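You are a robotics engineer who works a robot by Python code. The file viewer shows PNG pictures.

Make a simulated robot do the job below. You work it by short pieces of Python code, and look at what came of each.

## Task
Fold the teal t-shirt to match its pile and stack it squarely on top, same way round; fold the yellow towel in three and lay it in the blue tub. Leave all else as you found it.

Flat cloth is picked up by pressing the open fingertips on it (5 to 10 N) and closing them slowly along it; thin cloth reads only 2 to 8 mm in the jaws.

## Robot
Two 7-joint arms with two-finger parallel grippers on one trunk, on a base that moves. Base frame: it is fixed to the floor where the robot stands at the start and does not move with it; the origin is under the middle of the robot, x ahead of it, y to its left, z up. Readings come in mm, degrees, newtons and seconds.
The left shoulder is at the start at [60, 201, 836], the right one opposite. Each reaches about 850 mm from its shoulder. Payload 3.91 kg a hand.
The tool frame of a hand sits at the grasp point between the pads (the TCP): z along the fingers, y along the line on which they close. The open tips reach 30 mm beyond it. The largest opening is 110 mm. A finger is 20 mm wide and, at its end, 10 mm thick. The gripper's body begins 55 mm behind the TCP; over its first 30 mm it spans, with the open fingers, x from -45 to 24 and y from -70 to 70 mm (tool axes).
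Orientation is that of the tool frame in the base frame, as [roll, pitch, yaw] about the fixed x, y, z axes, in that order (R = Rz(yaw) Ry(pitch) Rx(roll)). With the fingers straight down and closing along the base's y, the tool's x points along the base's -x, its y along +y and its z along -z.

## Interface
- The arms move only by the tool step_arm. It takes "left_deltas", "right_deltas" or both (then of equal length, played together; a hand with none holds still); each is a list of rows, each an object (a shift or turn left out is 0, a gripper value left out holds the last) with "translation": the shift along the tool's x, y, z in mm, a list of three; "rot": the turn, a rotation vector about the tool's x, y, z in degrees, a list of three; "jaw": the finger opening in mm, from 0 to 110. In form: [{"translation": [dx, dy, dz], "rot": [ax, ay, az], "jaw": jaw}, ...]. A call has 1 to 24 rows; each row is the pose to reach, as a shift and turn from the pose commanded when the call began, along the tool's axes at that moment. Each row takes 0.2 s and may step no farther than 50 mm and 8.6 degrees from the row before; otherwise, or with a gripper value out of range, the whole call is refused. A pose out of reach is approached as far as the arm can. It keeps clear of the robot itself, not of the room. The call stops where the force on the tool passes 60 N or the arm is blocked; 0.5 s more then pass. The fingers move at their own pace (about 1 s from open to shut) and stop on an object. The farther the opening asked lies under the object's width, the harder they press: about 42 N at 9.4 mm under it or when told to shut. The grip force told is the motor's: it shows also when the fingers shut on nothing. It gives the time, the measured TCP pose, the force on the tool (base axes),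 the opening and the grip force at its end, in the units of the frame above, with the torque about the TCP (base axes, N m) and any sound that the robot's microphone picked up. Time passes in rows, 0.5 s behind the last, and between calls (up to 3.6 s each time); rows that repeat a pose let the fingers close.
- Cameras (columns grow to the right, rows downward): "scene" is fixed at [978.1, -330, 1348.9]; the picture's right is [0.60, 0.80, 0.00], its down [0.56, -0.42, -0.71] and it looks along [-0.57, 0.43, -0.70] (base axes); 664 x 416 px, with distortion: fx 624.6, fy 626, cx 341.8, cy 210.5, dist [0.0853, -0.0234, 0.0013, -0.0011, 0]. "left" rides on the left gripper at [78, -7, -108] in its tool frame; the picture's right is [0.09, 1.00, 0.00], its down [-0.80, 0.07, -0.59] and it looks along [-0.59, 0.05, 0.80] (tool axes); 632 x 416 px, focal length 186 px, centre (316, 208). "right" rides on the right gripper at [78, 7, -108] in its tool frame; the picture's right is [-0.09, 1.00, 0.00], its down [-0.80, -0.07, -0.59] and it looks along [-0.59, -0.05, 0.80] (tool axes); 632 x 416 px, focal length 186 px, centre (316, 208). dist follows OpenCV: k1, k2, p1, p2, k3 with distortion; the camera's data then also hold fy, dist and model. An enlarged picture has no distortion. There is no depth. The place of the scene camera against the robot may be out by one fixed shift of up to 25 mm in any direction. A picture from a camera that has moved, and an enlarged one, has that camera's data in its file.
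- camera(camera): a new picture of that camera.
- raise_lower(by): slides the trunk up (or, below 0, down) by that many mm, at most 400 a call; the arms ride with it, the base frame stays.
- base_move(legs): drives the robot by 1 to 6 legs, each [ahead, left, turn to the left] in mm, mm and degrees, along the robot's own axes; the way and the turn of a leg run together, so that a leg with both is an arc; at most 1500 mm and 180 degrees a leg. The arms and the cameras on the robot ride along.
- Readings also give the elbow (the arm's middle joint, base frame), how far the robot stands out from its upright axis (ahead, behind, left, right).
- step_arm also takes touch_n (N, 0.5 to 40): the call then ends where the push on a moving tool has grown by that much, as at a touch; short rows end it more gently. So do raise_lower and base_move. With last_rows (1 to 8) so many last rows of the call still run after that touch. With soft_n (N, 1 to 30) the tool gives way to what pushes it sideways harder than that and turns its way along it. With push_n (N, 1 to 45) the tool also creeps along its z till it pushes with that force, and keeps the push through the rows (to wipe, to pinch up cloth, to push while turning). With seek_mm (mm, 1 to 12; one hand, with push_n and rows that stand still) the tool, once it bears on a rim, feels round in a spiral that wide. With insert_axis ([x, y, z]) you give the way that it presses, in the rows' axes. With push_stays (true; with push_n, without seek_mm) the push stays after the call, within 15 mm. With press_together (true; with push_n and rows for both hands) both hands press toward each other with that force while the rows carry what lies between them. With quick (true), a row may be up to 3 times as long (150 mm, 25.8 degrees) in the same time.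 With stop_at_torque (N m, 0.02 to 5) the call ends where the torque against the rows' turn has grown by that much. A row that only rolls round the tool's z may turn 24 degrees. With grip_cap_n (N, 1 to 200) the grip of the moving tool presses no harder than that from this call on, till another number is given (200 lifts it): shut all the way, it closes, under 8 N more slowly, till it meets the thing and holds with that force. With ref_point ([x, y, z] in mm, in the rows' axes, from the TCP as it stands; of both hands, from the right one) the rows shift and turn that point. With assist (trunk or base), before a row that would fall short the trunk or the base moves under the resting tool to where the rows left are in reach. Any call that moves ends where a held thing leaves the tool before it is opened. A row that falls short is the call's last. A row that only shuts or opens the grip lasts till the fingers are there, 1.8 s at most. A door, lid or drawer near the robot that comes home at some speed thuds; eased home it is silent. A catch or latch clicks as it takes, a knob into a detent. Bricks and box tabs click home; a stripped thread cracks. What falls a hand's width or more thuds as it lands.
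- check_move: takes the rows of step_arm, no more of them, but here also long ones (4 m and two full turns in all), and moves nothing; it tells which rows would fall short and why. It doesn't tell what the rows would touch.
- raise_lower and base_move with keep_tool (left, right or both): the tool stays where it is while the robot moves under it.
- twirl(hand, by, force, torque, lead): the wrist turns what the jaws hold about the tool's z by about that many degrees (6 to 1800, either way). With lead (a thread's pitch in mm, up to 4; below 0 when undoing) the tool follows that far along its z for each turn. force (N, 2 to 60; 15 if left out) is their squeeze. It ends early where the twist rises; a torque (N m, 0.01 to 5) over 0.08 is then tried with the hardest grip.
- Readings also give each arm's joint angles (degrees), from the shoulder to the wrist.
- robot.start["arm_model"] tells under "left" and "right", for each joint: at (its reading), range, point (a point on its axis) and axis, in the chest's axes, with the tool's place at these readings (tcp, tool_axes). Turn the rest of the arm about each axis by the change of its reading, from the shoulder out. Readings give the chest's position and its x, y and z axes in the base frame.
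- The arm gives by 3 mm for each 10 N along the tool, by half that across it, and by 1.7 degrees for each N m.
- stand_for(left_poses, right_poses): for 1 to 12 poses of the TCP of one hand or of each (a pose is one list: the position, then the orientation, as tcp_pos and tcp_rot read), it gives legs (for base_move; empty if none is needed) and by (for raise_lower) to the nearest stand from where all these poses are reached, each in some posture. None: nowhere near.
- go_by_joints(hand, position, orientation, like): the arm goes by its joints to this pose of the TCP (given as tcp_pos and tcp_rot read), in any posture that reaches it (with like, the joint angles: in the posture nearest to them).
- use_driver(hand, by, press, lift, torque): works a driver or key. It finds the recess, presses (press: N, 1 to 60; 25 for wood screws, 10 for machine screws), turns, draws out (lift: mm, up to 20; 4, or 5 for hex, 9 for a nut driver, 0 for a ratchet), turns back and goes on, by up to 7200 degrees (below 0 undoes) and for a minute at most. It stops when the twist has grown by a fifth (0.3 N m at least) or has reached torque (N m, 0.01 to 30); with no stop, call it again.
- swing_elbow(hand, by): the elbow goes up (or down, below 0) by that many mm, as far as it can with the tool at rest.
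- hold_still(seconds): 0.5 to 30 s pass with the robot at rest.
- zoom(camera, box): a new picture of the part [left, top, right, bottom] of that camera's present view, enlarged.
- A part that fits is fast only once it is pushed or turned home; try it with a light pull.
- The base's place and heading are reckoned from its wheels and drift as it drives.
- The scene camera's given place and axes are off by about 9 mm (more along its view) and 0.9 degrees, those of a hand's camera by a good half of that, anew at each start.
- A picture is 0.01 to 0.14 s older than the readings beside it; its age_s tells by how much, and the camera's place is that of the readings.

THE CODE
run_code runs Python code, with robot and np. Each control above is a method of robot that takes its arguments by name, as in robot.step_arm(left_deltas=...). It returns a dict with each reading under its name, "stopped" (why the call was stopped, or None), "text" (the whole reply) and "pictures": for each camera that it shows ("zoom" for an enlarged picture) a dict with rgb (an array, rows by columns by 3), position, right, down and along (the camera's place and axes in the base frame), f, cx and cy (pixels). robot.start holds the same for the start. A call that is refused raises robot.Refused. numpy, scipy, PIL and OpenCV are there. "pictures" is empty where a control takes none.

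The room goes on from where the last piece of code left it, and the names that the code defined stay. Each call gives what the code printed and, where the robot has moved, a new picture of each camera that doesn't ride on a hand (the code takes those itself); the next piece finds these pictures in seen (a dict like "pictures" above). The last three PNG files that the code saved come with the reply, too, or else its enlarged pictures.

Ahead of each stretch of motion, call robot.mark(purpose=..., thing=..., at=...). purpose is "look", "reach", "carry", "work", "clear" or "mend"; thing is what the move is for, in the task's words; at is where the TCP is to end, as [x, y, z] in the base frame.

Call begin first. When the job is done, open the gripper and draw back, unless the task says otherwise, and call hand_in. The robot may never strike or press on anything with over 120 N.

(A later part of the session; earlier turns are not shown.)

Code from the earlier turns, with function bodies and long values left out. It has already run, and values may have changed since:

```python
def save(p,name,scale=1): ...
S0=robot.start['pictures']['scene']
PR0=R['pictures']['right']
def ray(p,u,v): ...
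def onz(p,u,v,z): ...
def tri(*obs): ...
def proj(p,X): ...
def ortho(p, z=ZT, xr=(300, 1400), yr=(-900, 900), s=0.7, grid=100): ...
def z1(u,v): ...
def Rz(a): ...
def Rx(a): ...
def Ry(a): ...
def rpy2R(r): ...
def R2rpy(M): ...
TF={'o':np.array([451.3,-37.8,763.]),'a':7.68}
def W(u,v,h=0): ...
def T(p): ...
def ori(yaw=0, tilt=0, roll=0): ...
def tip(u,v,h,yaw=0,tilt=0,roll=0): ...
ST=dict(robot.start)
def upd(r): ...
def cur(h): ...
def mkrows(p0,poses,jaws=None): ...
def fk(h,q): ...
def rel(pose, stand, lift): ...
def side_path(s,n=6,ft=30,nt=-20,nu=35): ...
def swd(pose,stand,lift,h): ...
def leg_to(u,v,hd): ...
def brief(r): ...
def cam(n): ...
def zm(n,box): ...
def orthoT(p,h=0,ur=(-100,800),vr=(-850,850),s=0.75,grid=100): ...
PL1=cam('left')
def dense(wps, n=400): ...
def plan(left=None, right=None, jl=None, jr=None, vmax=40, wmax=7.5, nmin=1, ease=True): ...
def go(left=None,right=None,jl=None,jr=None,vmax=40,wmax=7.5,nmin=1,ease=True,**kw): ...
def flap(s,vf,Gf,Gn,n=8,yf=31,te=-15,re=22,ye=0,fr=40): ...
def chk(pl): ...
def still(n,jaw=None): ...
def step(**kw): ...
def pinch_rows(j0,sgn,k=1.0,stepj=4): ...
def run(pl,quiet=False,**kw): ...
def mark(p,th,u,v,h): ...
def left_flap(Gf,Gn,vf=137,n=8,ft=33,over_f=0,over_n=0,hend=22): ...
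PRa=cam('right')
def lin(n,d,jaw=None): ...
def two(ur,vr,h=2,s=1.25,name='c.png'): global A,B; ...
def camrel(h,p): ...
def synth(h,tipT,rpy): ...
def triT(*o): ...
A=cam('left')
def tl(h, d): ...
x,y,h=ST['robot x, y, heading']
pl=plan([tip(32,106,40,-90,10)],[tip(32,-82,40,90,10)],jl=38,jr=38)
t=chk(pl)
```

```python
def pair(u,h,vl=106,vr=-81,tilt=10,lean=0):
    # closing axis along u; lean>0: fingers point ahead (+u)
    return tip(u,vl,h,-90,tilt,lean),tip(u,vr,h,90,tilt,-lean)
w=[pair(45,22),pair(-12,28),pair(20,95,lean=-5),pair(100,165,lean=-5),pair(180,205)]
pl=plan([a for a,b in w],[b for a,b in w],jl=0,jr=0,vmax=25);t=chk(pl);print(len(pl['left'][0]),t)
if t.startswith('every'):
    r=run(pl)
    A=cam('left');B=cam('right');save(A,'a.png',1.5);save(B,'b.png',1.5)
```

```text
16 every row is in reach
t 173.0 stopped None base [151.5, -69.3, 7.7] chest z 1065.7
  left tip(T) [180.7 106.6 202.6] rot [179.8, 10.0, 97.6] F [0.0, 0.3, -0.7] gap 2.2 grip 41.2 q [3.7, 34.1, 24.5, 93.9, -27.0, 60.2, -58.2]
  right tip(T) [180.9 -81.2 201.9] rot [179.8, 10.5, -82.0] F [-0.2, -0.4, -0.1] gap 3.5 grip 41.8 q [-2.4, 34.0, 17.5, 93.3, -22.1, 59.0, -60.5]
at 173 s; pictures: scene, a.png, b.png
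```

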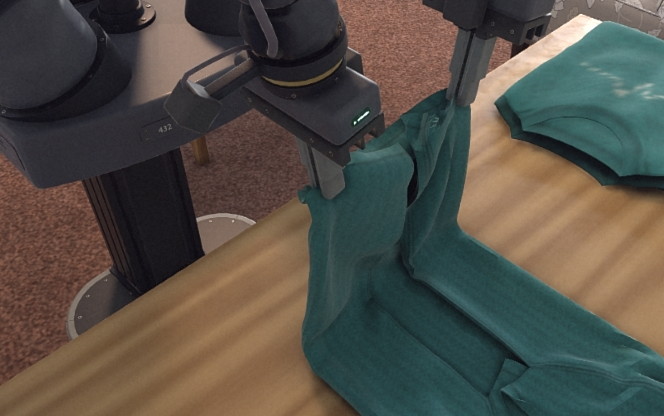

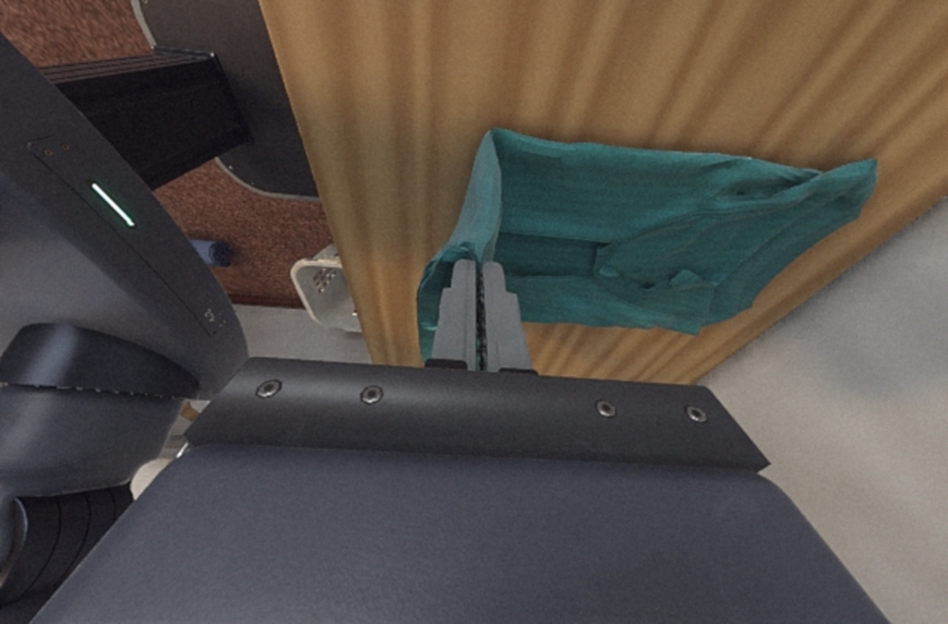

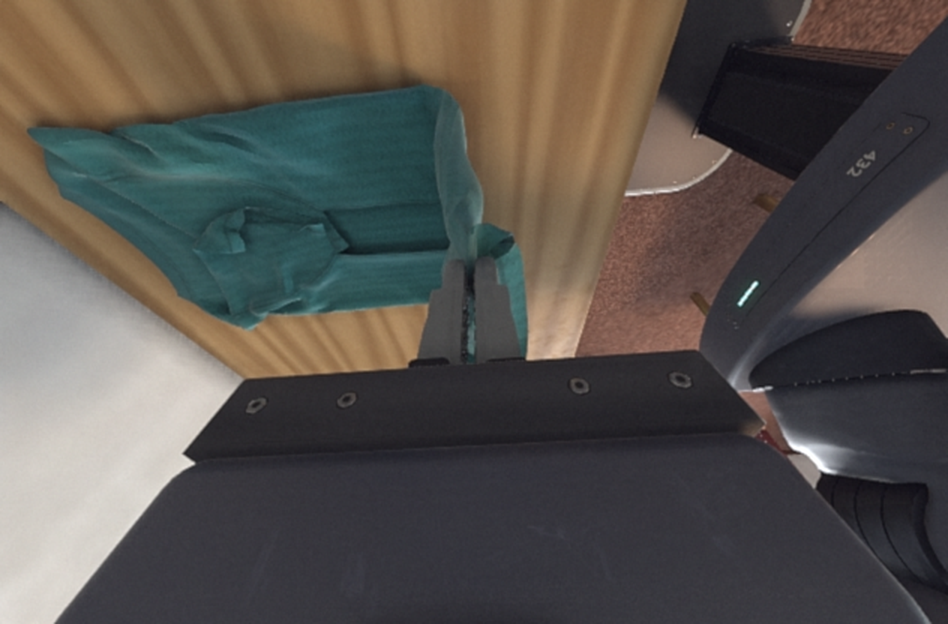

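```python
r=upd(robot.base_move(legs=[[150,0,0]]));brief(r)
two((100,720),(-200,200),h=5,s=1.7);save(A,'a.png',1.5);save(B,'b.png',1.5)
```

```text
t 175.3 stopped None base [298.5, -55.3, 7.9] chest z 1065.7
  left tip(T) [328.4 105.9 201.9] rot [179.8, 10.0, 97.6] F [-0.2, 0.1, -0.7] gap 2.2 grip 42.1 q [3.7, 34.1, 24.5, 94.0, -27.0, 60.2, -58.1]
  right tip(T) [328.8 -82.  201.5] rot [179.7, 10.4, -82.1] F [-0.5, -0.4, -0.5] gap 3.5 grip 42.0 q [-2.4, 34.0, 17.5, 93.3, -22.1, 59.0, -60.5]
at 176 s; pictures: scene, c.png, a.png, b.png
```

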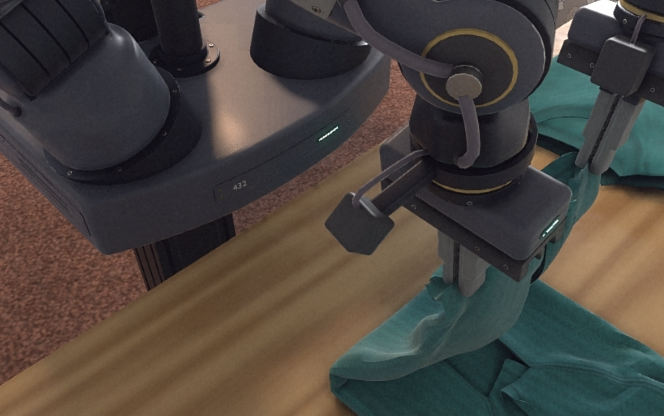

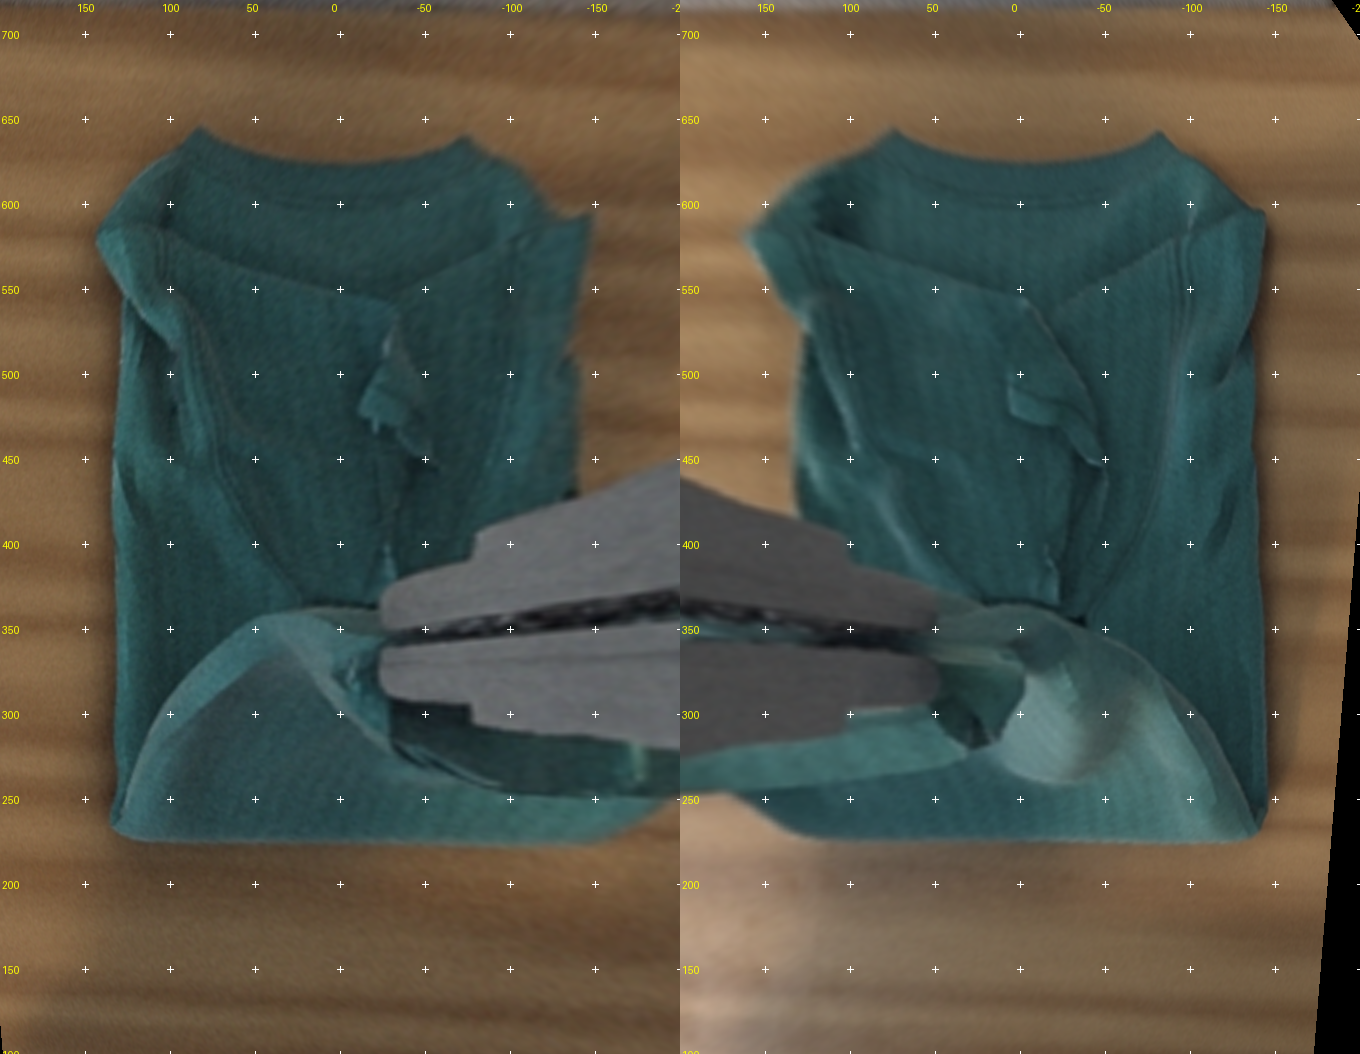

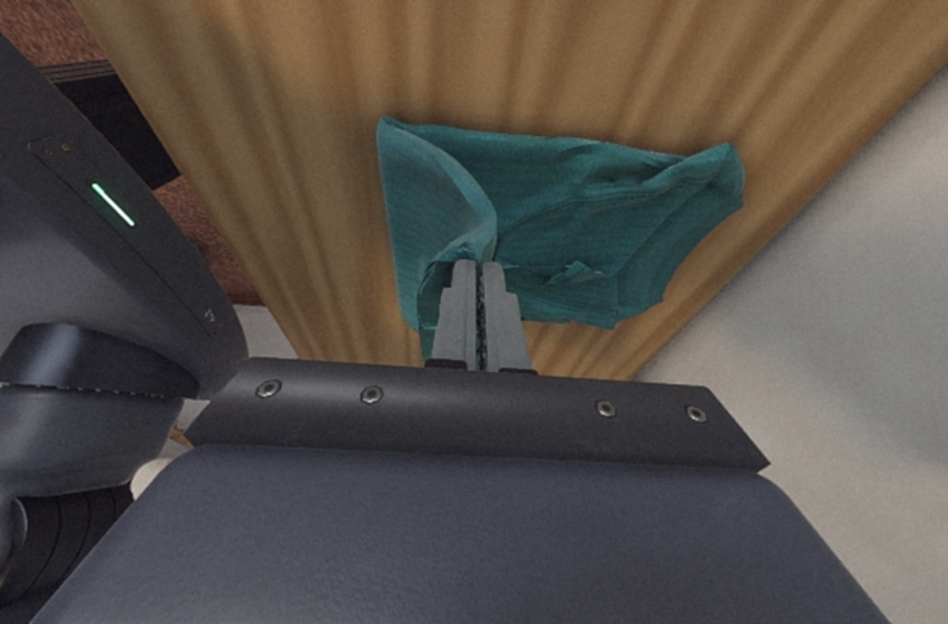

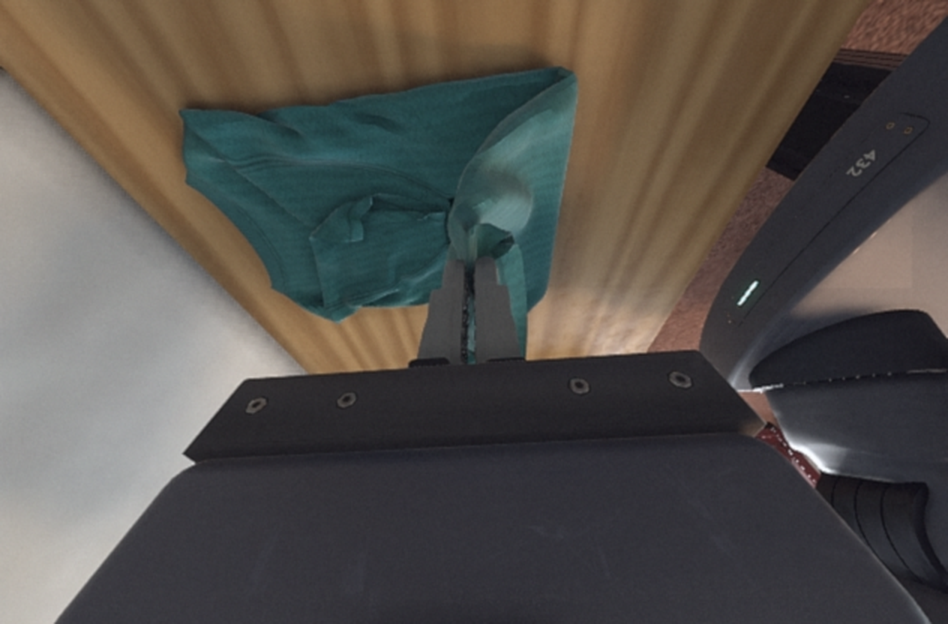

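```python
w=[pair(420,175,104,-85,lean=3),pair(495,105,103,-87,lean=6),pair(540,36,102,-88,lean=8)]
pl=plan([a for a,b in w],[b for a,b in w],jl=0,jr=0,vmax=25);t=chk(pl);print(len(pl['left'][0]),t)
if t.startswith('every'):
    r=run(pl)
    two((200,720),(-200,200),h=10,s=1.7);save(A,'a.png',1.5);save(B,'b.png',1.5)
```

```text
13 every row is in reach
t 179.1 stopped None base [298.5, -55.3, 7.9] chest z 1065.7
  left tip(T) [539.9 101.8  35.8] rot [171.8, 9.8, 96.2] F [-0.7, -0.1, -0.3] gap 2.2 grip 41.6 q [1.9, 75.5, 18.7, 43.6, -34.0, 58.0, -73.2]
  right tip(T) [539.6 -88.2  35.6] rot [-171.9, 10.0, -80.9] F [-1.3, 0.2, 0.0] gap 3.5 grip 42.5 q [0.1, 74.8, 13.5, 43.9, -27.9, 56.9, -74.9]
at 180 s; pictures: scene, c.png, a.png, b.png
```

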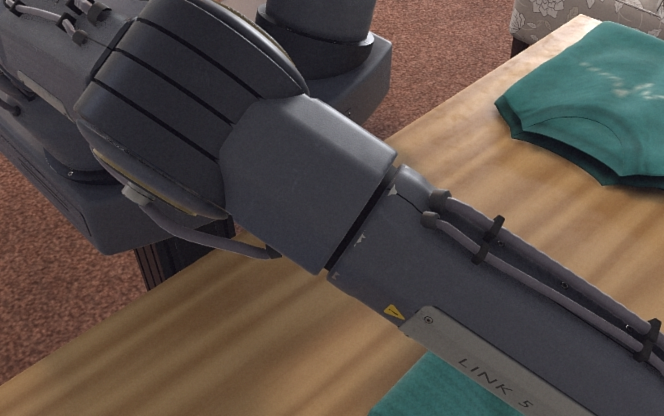

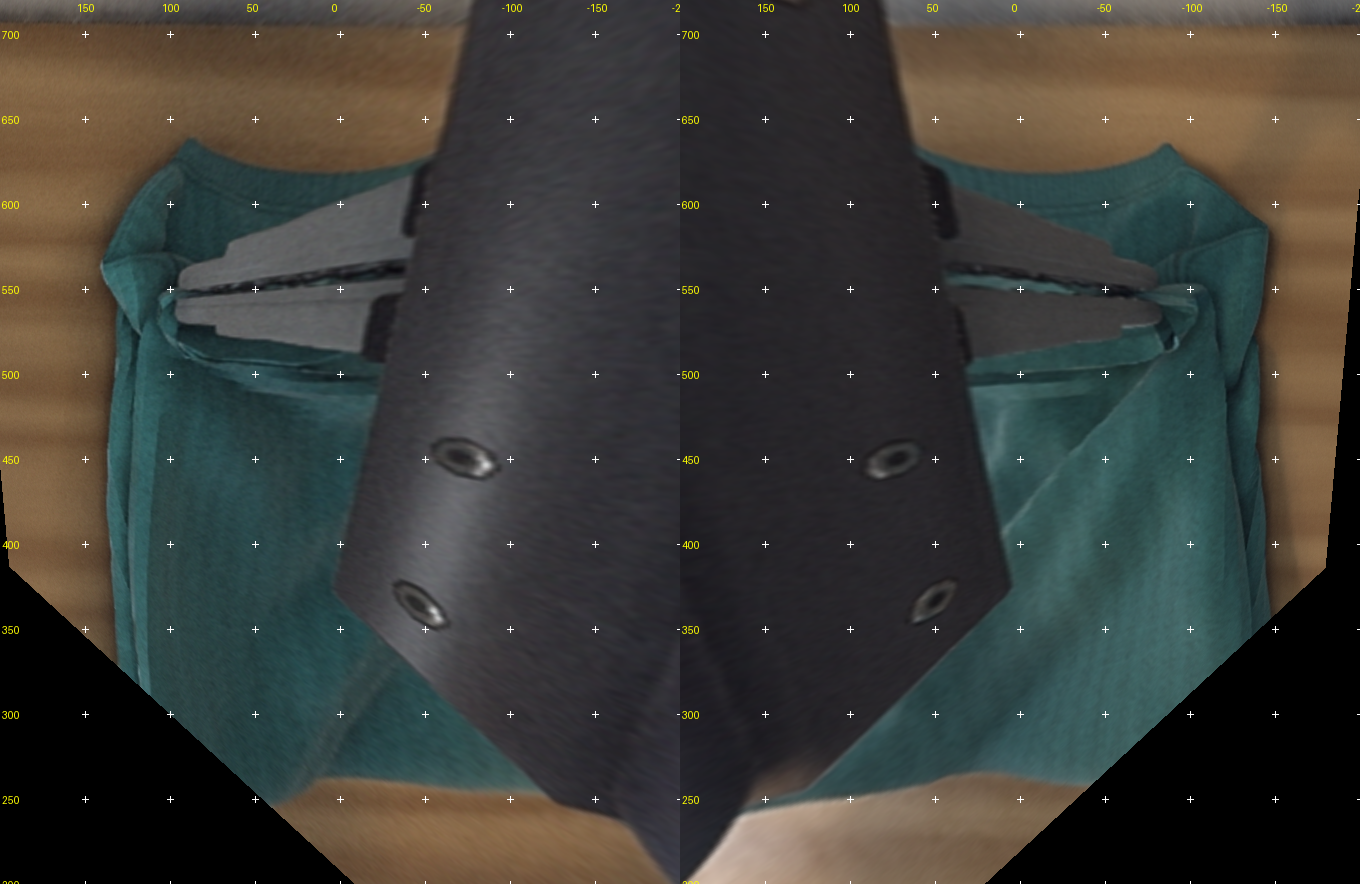

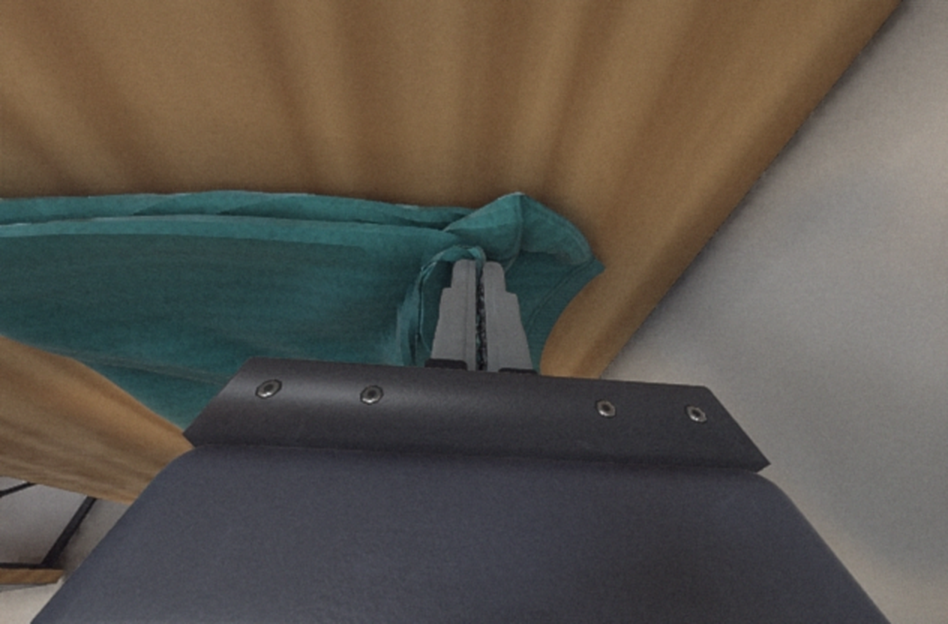

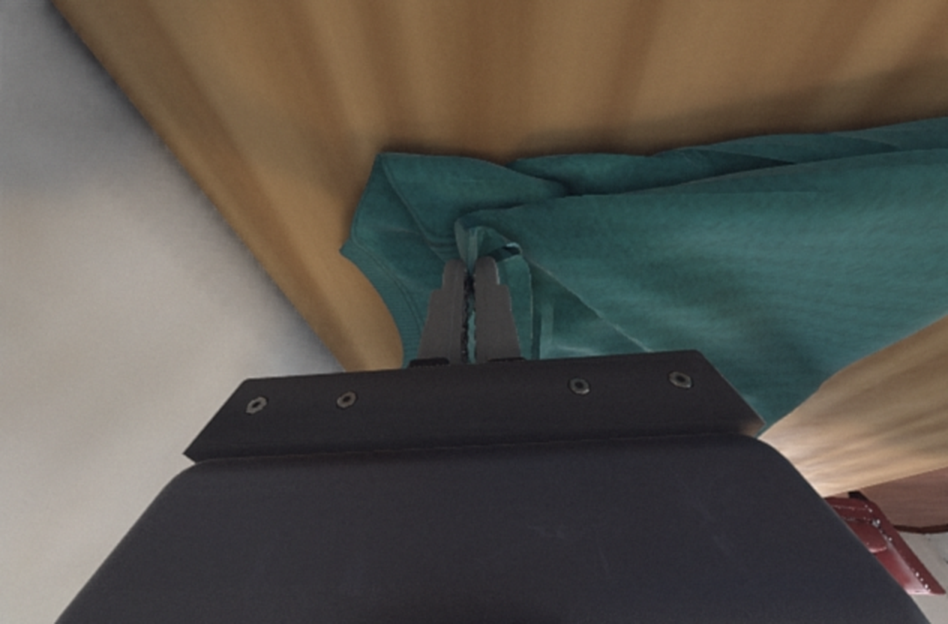

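```python
Zs=zm('scene',[340,330,480,416]);save(Zs,'a.png');Sx=cam('scene')
for h in (10,18): print([T(onz(Sx,u,v,763+h)).round() for u,v in((369,415),(400,384),(429,354))])
```

```text
[array([ 288., -130.,   10.]), array([287., -83.,  10.]), array([285., -35.,  10.])]
[array([ 290., -133.,   18.]), array([289., -87.,  18.]), array([288., -39.,  18.])]
at 184 s; pictures: a.png
```

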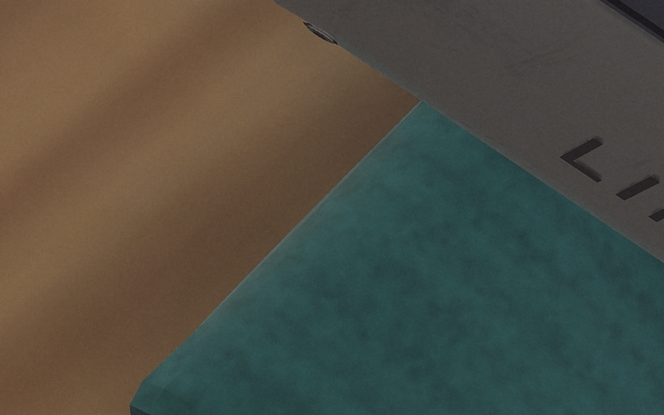

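```python
mark('clear','teal t-shirt',500,-90,130)
r=step(left_deltas=[{'jaw':14},{'jaw':24},{'jaw':30}],right_deltas=[{'jaw':14},{'jaw':24},{'jaw':30}])
w=[pair(545,75,102,-88,lean=8),pair(450,125,100,-100,lean=4),pair(350,75,95,-103,lean=0)]
mark('reach','folded teal t-shirt, fold end',345,-103,40)
pl=plan([a for a,b in w],[b for a,b in w],jl=[30,20,0],jr=[30,20,0],vmax=35);r=run(pl)
two((200,720),(-200,200),h=14,s=1.7);save(A,'a.png',1.5);save(B,'b.png',1.5)
```

```text
NOTE ['left_mean force: [-0.07, 0.03, -0.07]', 'right_mean force: [-0.62, 0.05, 0.19]']
t 184.9 stopped None base [298.5, -55.3, 7.9] chest z 1065.7
  left tip(T) [539.3 102.4  36.3] rot [172.0, 9.8, 96.3] F [0.0, 0.0, -0.1] gap 30.0 grip 0.2 q [1.9, 75.4, 18.7, 43.6, -33.9, 58.3, -73.2]
  right tip(T) [540.3 -87.4  36.1] rot [-172.1, 10.0, -80.9] F [-0.4, 0.0, -0.1] gap 29.4 grip 0.0 q [0.0, 75.1, 13.5, 43.3, -27.9, 57.4, -75.0]
t 187.4 stopped None base [298.5, -55.3, 7.9] chest z 1065.7
  left tip(T) [350.1  95.1  74.5] rot [179.6, 10.1, 97.7] F [0.0, 0.2, -0.5] gap 0.0 grip 30.3 q [3.6, 49.9, 18.0, 93.4, -34.6, 44.8, -55.6]
  right tip(T) [ 349.4 -103.2   74.4] rot [-179.6, 10.0, -82.3] F [-0.4, -0.2, 0.2] gap 0.0 grip 31.9 q [1.5, 47.6, 11.3, 94.4, -27.9, 42.5, -62.3]
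at 187 s; pictures: scene, c.png, a.png, b.png
```

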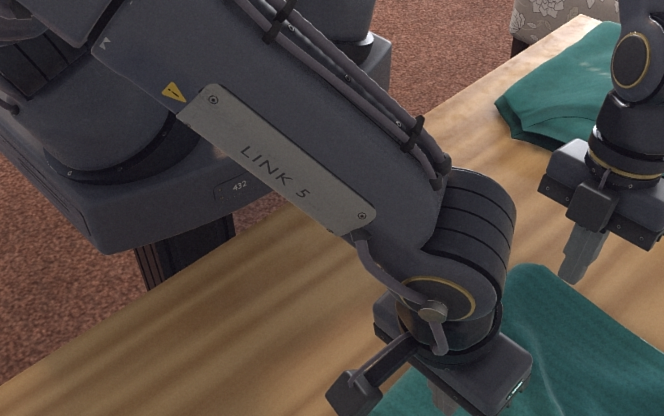

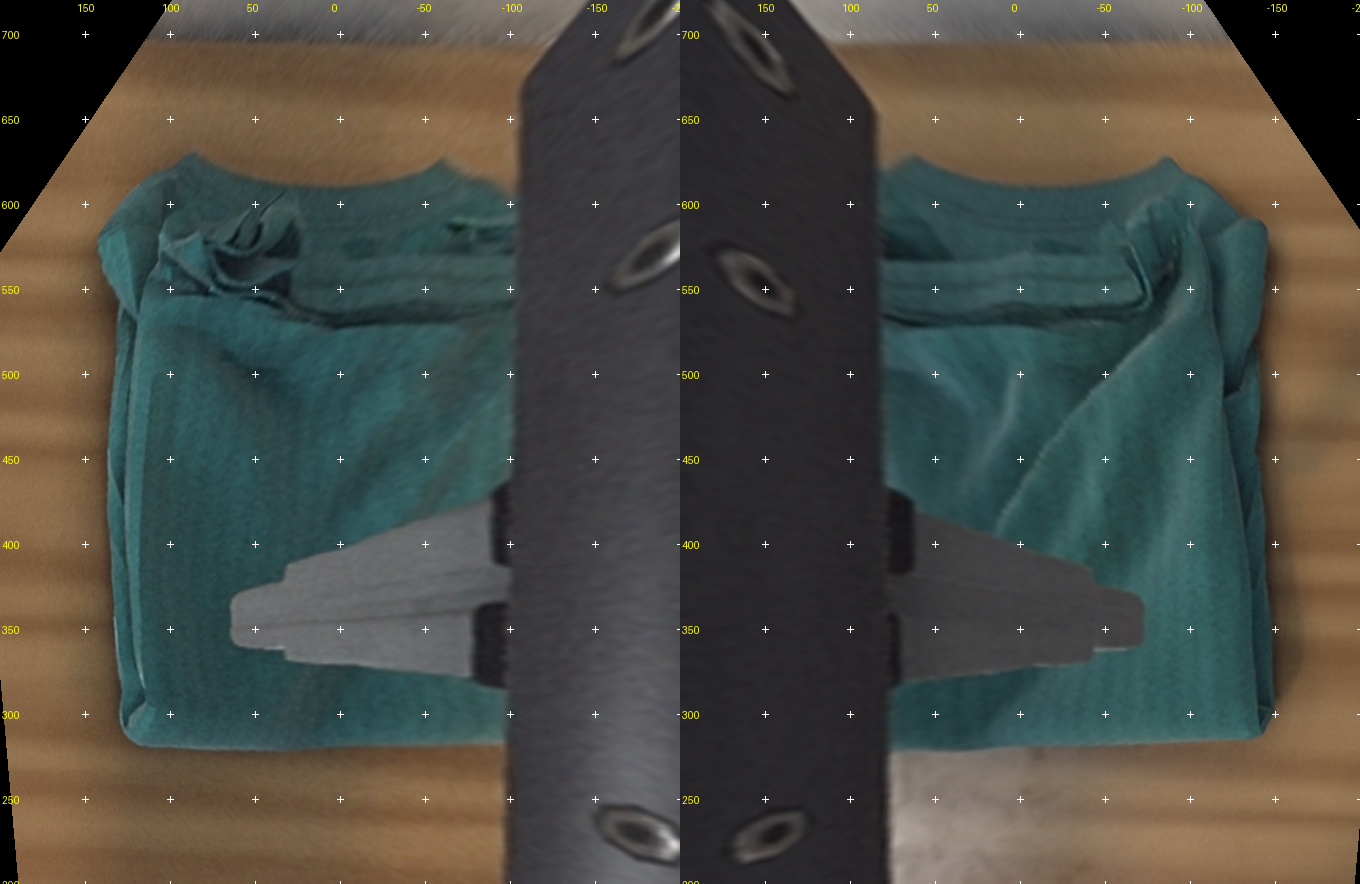

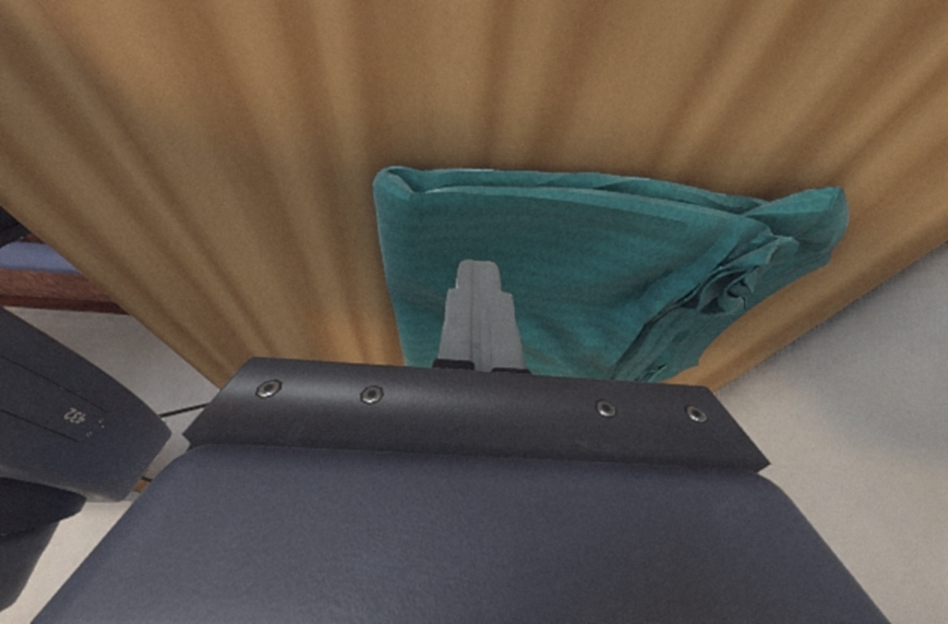

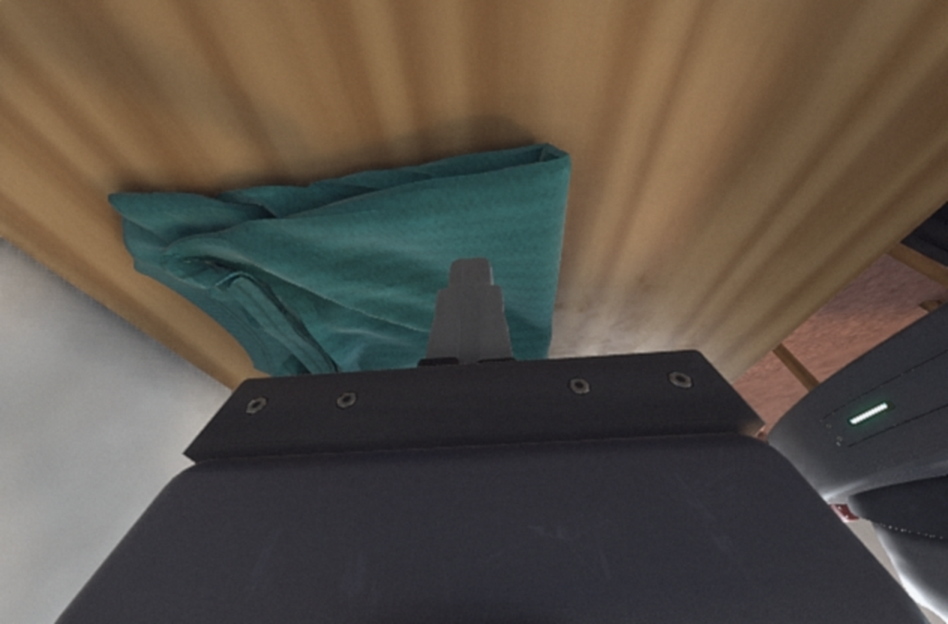

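```python
print('chair leg',T(onz(S0,514,57,0)).round(), T(onz(S0,520,42,150)).round())
print('wood leg',T(onz(S0,321,99,0)).round(),T(onz(S0,188,18,0)).round())
print('foot',T(onz(PR0,972/2,203/2,20)).round(),T(onz(PR0,1100/2,210/2,20)).round())
a=orthoT(PL1,h=-763,ur=(-500,800),vr=(200,1700),s=0.7,grid=100);a.save('a.png')
a=orthoT(PRa,h=-763,ur=(-500,800),vr=(200,1700),s=0.7,grid=100);a.save('b.png')
def pairg(c,h,psi,lean,half=112,tilt=0):
    # c: (u,v) of the middle between the tips, psi: yaw of the pair, lean>0: fingers point along the pair's ahead
    d=np.array([-np.sin(np.radians(psi)),np.cos(np.radians(psi))])
    l=np.array(c)+half*d;r=np.array(c)-half*d
    return tip(l[0],l[1],h,psi-90,tilt,lean),tip(r[0],r[1],h,psi+90,tilt,-lean)
def chkrel(ws,stand,lift=0):
    return robot.check_move(left_deltas=mkrows(cur('left'),[rel(a,stand,lift) for a,b in ws]),right_deltas=mkrows(cur('right'),[rel(b,stand,lift) for a,b in ws]))['text'][:330]
for su in (-470,-520):
  for ln in (65,78):
    ws=[pairg((0,-9),70,0,10),pairg((-70,-9),60,0,45),pairg((-75,-9),22,0,ln),pairg((-5,-9),12,0,ln),pairg((20,-9),150,0,55),pairg((40,-9),430,0,20)]
    print(su,ln,chkrel(ws,(su,8,0)))
for st in ((-220,420,45),(-230,400,60),(-230,470,50)):
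    ws=[pairg((200,300),430,st[2],20),pairg((210,330),420,90,10),pairg((210,500),250,90,-20),pairg((210,672),56,90,-55),pairg((210,730),110,90,-50)]
    print(st,chkrel(ws,st))
```

```text
chair leg [-636. 1723. -763.] [-557. 1594. -613.]
wood leg [-974.  966. -763.] [-1832.   969.  -763.]
foot [ 169.  694. -743.] [ 257. 1016. -743.]
-470 65 left hand would fall short: row 3 (row 3: the arm would meet the other arm; short by 25.0 mm and 11.0 degrees; another posture of the arm reaches the last pose; with assist the robot looks for a place from which the rows are in reach)
right hand would fall short: row 3 (row 3: the arm would meet the other arm; short by 25.0 mm a
-470 78 left hand would fall short: row 3 (row 3: the arm would meet the robot's body; short by 32.0 mm and 20.0 degrees; another posture of the arm reaches the last pose; with assist the robot looks for a place from which the rows are in reach)
right hand would fall short: row 3 (row 3: the arm would meet the robot's body; short by 35.
-520 65 every row is in reach
-520 78 left hand would fall short: row 3, 4 (row 3: the arm would meet the robot's body; short by 10.0 mm and 6.0 degrees; another posture of the arm reaches the last pose; with assist the robot looks for a place from which the rows are in reach)
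right hand would fall short: row 3 (row 3: the arm would meet the robot's body; short by 5
(-220, 420, 45) right hand would fall short: row 4, 5 (row 4: joint 6 at its end (1 is at the shoulder); short by 18.0 mm and 2.0 degrees; no clear posture reaches the last pose from here; it does with the base 100.0 mm ahead and 0.0 to the left; it does with the tool turned by [9.0, -24.0, 16.0] degrees about the base axes; with assist the rob
(-230, 400, 60) left hand would fall short: row 2 (row 2: the arm would meet the robot's body; short by 9.0 mm and 11.0 degrees; another posture of the arm reaches the last pose; with assist the robot looks for a place from which the rows are in reach)
right hand would fall short: row 5 (row 5: joint 6 at its end (1 is at the shoulder); short b
(-230, 470, 50) left hand would fall short: row 1, 2 (row 1: the arm would meet the other arm; short by 6.0 mm and 0.0 degrees; another posture of the arm reaches the last pose; with assist the robot looks for a place from which the rows are in reach)
at 187 s; pictures: scene, a.png, b.png
```

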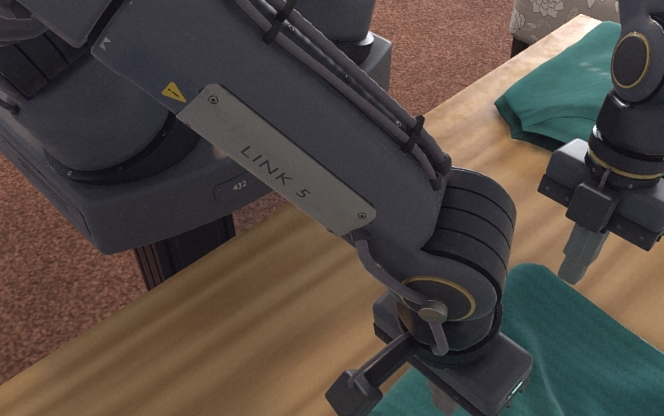

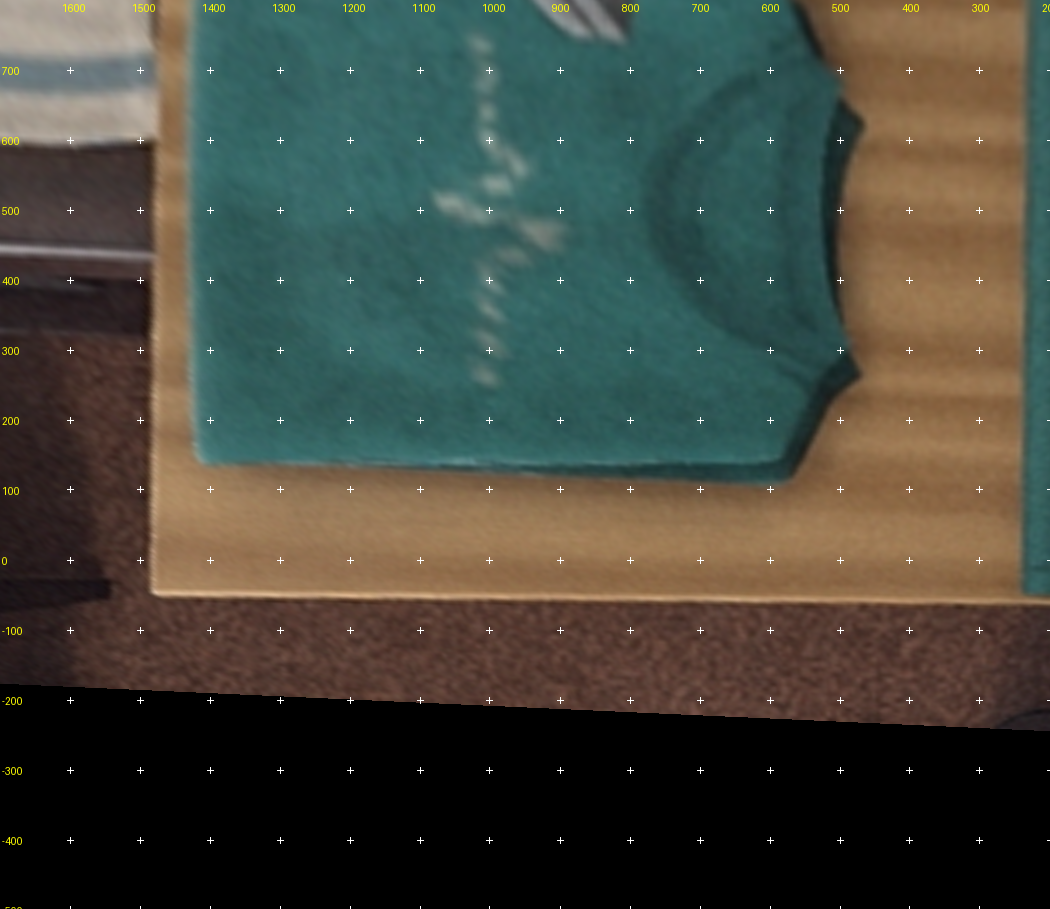

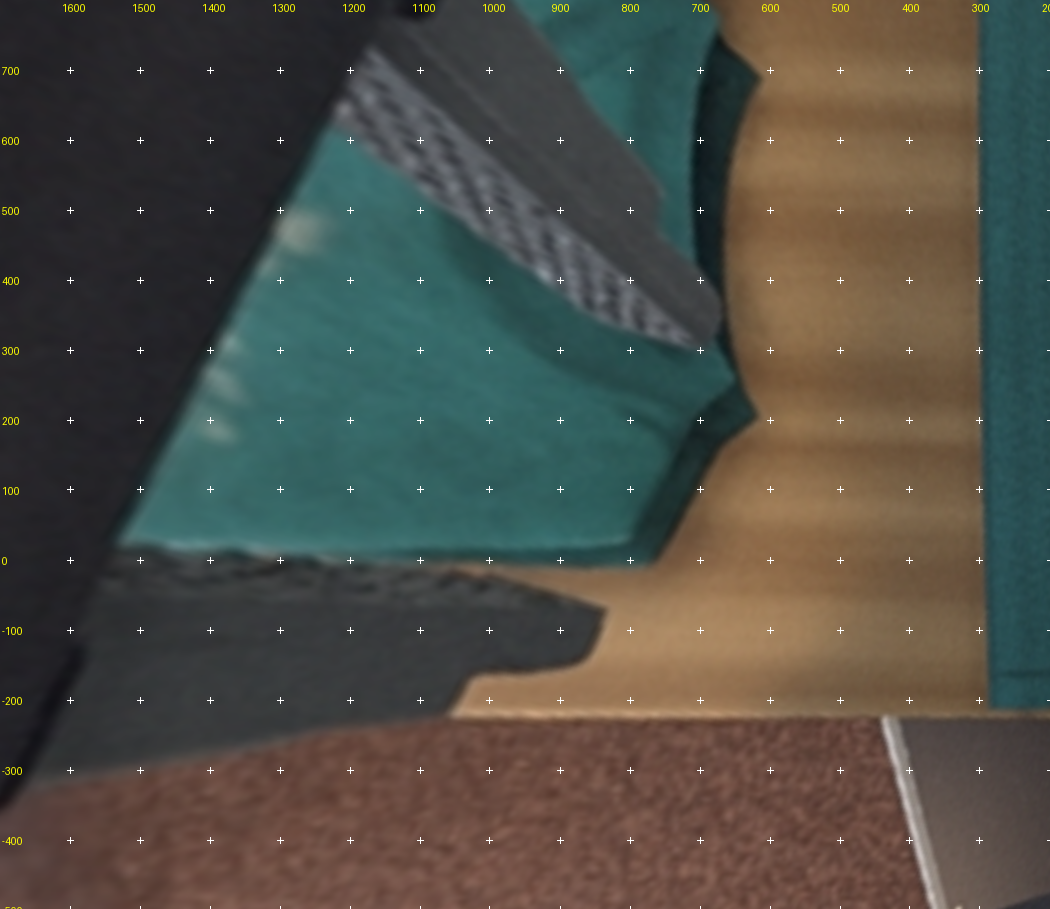

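```python
def chkrel(ws,stand,lift=0,n=200):
    t=robot.check_move(left_deltas=mkrows(cur('left'),[rel(a,stand,lift) for a,b in ws]),right_deltas=mkrows(cur('right'),[rel(b,stand,lift) for a,b in ws]))['text']
    return ' | '.join(l[:n] for l in t.split('\n'))
for su,lf in ((-470,0),(-470,-100)):
  for ln in (62,70):
    ws=[pairg((20,-9),60,0,5,100,10),pairg((-15,-9),60,0,40,165),pairg((-30,-9),22,0,ln,165),pairg((-5,-9),12,0,ln),pairg((20,-9),150,0,55),pairg((40,-9),430,0,20)]
    print(su,lf,ln,chkrel(ws,(su,8,0),lf,150))
for st in ((-230,470,50),(-230,500,45),(-250,520,40),(-230,450,55)):
    ws=[pairg((200,200),430,st[2],10),pairg((210,330),400,75,0),pairg((210,400),340,90,-5),pairg((210,520),220,90,-20),pairg((210,672),56,90,-50),pairg((210,720),100,90,-48)]
    print(st,chkrel(ws,st,0,150))
```

```text
-470 0 62 left hand would fall short: row 6 (row 6: joint 7 at its end (1 is at the shoulder); short by 197.0 mm and 24.0 degrees; another posture of the arm re
-470 0 70 left hand would fall short: row 3, 6 (row 3: the arm would meet the robot's body; short by 3.0 mm and 2.0 degrees; another posture of the arm reaches 
-470 -100 62 every row is in reach
-470 -100 70 every row is in reach
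(-230, 470, 50) left hand would fall short: row 1, 2 (row 1: the arm would meet the other arm; short by 107.0 mm and 2.0 degrees; another posture of the arm reaches t
(-230, 500, 45) left hand would fall short: row 1, 2 (row 1: joint 6 at its end (1 is at the shoulder); short by 68.0 mm and 1.0 degrees; another posture of the arm r | right hand would fall short: row 5, 6 (row 5: joint 1, 6 at its end (1 is at the shoulder); short by 197.0 mm and 26.0 degrees; another posture of the
(-250, 520, 40) left hand would fall short: row 1, 2 (row 1: the arm would meet the other arm; short by 91.0 mm and 2.0 degrees; another posture of the arm reaches th
(-230, 450, 55) left hand would fall short: row 1, 2 (row 1: the arm would meet the other arm; short by 113.0 mm and 2.0 degrees; another posture of the arm reaches t
at 187 s; pictures: scene
```

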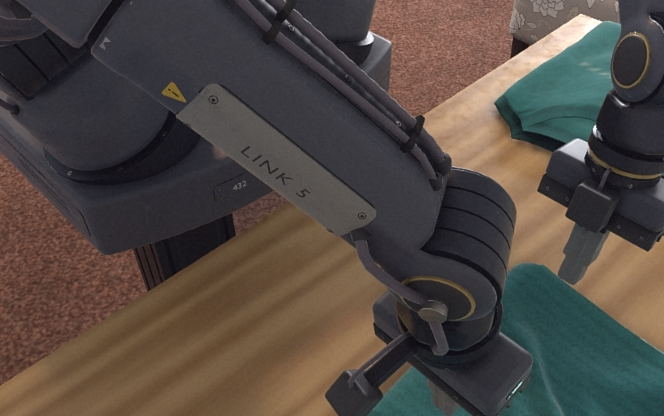

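```python
def chain(items,n=170):
    Ls=[rel(w[0],st,lf) for w,st,lf in items];Rs=[rel(w[1],st,lf) for w,st,lf in items]
    t=robot.check_move(left_deltas=mkrows(cur('left'),Ls),right_deltas=mkrows(cur('right'),Rs))['text']
    return ' | '.join(l[:n] for l in t.split('\n'))
def mk(lf1,lf2,ln,B_,endlean,su=-470,ul=40):
    s1=(su,8,0)
    a=[pairg((20,-9),60,0,5,100,10),pairg((-15,-9),60,0,40,165),pairg((-25,-9),22,0,ln,160),pairg((-5,-9),12,0,ln),pairg((ul*.5,-9),130,0,50),pairg((ul,-9),280,0,30),pairg((ul,-30),430,5,15),pairg((-80,-230),430,30,8)]
    b=[pairg((210,330),420,90,0),pairg((210,320),350,90,0),pairg((210,450),220,90,-15),pairg((210,672),56,90,-endlean),pairg((210,710),100,90,-endlean)]
    return [(w,s1,lf1) for w in a]+[(w,B_,lf2) for w in b]
for lf1,lf2,ln,B_,el,ul in ((0,0,62,(-230,420,45),38,40),(0,0,58,(-230,420,45),38,100),(0,0,62,(-220,410,45),38,120),(-100,0,65,(-230,420,45),38,40),(-100,0,65,(-220,400,42),35,80)):
    try: print(lf1,lf2,ln,B_,el,ul,chain(mk(lf1,lf2,ln,B_,el,ul=ul)))
    except Exception as e: print(e)
```

```text
0 0 62 (-230, 420, 45) 38 40 left hand would fall short: row 9, 10, 11, 12 (row 9: the arm would meet the robot's body; short by 196.0 mm and 15.0 degrees; another posture of the arm reaches the last | right hand would fall short: row 12, 13 (row 12: joint 1, 6 at its end (1 is at the shoulder); short by 233.0 mm and 19.0 degrees; another posture of the arm reaches the 
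0 0 58 (-230, 420, 45) 38 100 left hand would fall short: row 9, 10, 11, 12, 13 (row 9: the arm would meet the robot's body; short by 219.0 mm and 17.0 degrees; another posture of the arm reaches the  | right hand would fall short: row 12, 13 (row 12: joint 1, 6 at its end (1 is at the shoulder); short by 233.0 mm and 19.0 degrees; another posture of the arm reaches the 
0 0 62 (-220, 410, 45) 38 120 left hand would fall short: row 6, 7, 8, 9 (row 6: joint 7 at its end (1 is at the shoulder); short by 97.0 mm and 11.0 degrees; another posture of the arm reaches the la | right hand would fall short: row 13 (row 13: joint 6 at its end (1 is at the shoulder); short by 3.0 mm and 0.0 degrees; no clear posture reaches the last pose from here;
-100 0 65 (-230, 420, 45) 38 40 left hand would fall short: row 8, 9, 10 (row 8: joint 6 at its end (1 is at the shoulder); short by 65.0 mm and 6.0 degrees; another posture of the arm reaches the last 
-100 0 65 (-220, 400, 42) 35 80 left hand would fall short: row 8, 9 (row 8: joint 6 at its end (1 is at the shoulder); short by 80.0 mm and 7.0 degrees; another posture of the arm reaches the last pose | right hand would fall short: row 13 (row 13: joint 4, 6 at its end (1 is at the shoulder); short by 20.0 mm and 0.0 degrees; no clear posture reaches the last pose from h
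at 187 s; pictures: scene
```

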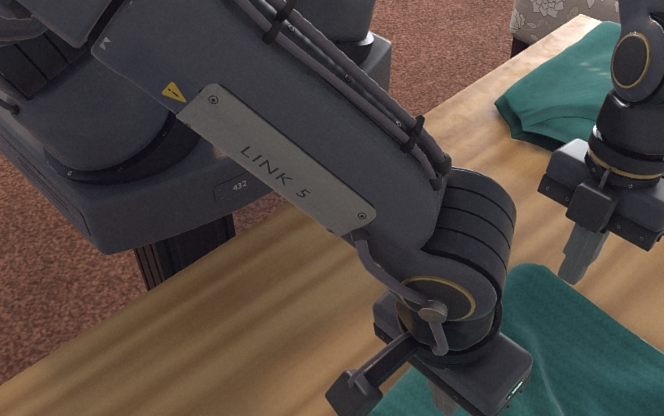

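```python
def mk(lf1,ln,hd,su2,vA,vB,endlean,su=-470,ul=40,lf2=0):
    s1=(su,8,0);A_=(su2,vA,hd);B_=(su2,vB,hd)
    a=[pairg((20,-9),60,0,5,100,10),pairg((-15,-9),60,0,40,165),pairg((-25,-9),22,0,ln,160),pairg((-5,-9),12,0,ln),pairg((ul*.5,-9),130,0,50),pairg((ul,-9),280,0,35),pairg((ul,-30),420,5,25)]
    b=[pairg((210,305),420,90,20),pairg((210,315),345,90,15),pairg((210,490),180,90,-10)]
    c=[pairg((210,490),180,90,-10),pairg((210,672),56,90,-endlean),pairg((210,700),95,90,-endlean)]
    return [(w,s1,lf1) for w in a]+[(w,A_,lf2) for w in b]+[(w,B_,lf2) for w in c]
for args in ((0,62,65,-215,90,330,35),(0,62,55,-215,120,350,35),(0,58,65,-215,100,330,35),(-100,65,65,-215,90,330,35),(-100,65,55,-215,120,350,35),(0,62,75,-225,60,300,35)):
    try: print(args,chain(mk(*args)))
    except Exception as e: print(e)
```

```text
(0, 62, 65, -215, 90, 330, 35) left hand would fall short: row 6, 7, 8, 10, 12, 13 (row 6: joint 7 at its end (1 is at the shoulder); short by 64.0 mm and 7.0 degrees; no clear posture reaches the last
(0, 62, 55, -215, 120, 350, 35) left hand would fall short: row 6, 7, 8, 12, 13 (row 6: joint 7 at its end (1 is at the shoulder); short by 64.0 mm and 7.0 degrees; another posture of the arm reaches th
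(0, 58, 65, -215, 100, 330, 35) left hand would fall short: row 6, 7, 8, 10, 12, 13 (row 6: joint 7 at its end (1 is at the shoulder); short by 64.0 mm and 7.0 degrees; no clear posture reaches the last
(-100, 65, 65, -215, 90, 330, 35) every row is in reach
(-100, 65, 55, -215, 120, 350, 35) every row is in reach
(0, 62, 75, -225, 60, 300, 35) left hand would fall short: row 6, 7, 8, 10, 11, 12, 13 (row 6: joint 7 at its end (1 is at the shoulder); short by 64.0 mm and 7.0 degrees; no clear posture reaches the  | right hand would fall short: row 10, 12, 13 (row 10: joint 1 at its end (1 is at the shoulder); short by 44.0 mm and 4.0 degrees; another posture of the arm reaches the l
at 187 s; pictures: scene
```

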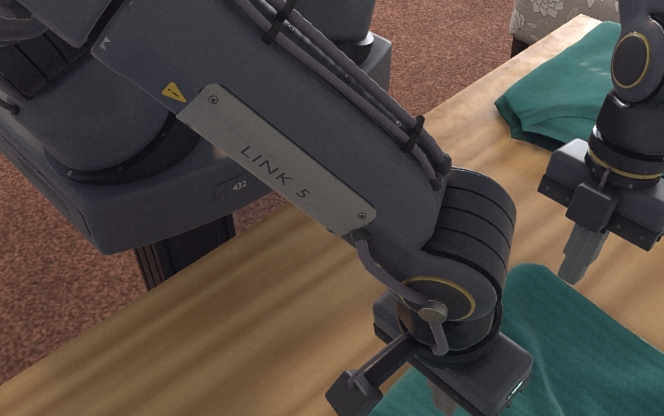

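```python
mark('carry','folded teal t-shirt, to the table edge',25,-105,35)
r=go([tip(343,92,12,-90,10)],[tip(345,-108,12,90,10)],vmax=25,quiet=True)
r=step(left_deltas=still(5),right_deltas=still(5),push_n=4.5,push_stays=True)
r=upd(robot.base_move(legs=[[-318,0,0]]));brief(r);print([l for l in r['text'].split('\n') if l.split(':')[0] not in robot.start])
two((-100,400),(-200,200),h=10,s=1.7);save(A,'a.png',1.5)
```

```text
NOTE ['left_mean force: [0.09, 0.41, 1.56]', 'left_still pressing with: 4.5', 'right_mean force: [-0.34, 0.1, 1.26]', 'right_still pressing with: 4.5']
t 189.9 stopped None base [298.5, -55.3, 7.9] chest z 1065.7
  left tip(T) [342.4  90.8   8.6] rot [-179.9, 9.7, 97.8] F [0.0, 0.8, 2.8] gap 0.0 grip 30.8 q [3.0, 57.6, 13.7, 93.4, -38.2, 37.0, -53.2]
  right tip(T) [ 344.5 -107.4    9.1] rot [179.9, 9.8, -82.3] F [-0.5, -0.3, 1.7] gap 0.0 grip 31.9 q [2.8, 55.3, 8.3, 94.2, -30.7, 35.1, -61.8]
t 192.4 stopped None base [-23.0, -99.2, 7.7] chest z 1065.7
  left tip(T) [22.3 88.7  8.4] rot [-179.9, 9.7, 97.8] F [0.2, 0.2, 1.5] gap 0.0 grip 31.0 q [3.0, 57.6, 13.7, 93.4, -38.2, 37.0, -53.2]
  right tip(T) [  24.1 -109.6    8.9] rot [-180.0, 9.8, -82.3] F [-0.2, -0.1, 1.4] gap 0.0 grip 32.4 q [2.8, 55.3, 8.3, 94.2, -30.8, 35.0, -61.8]
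[]
at 193 s; pictures: scene, c.png, a.png
```

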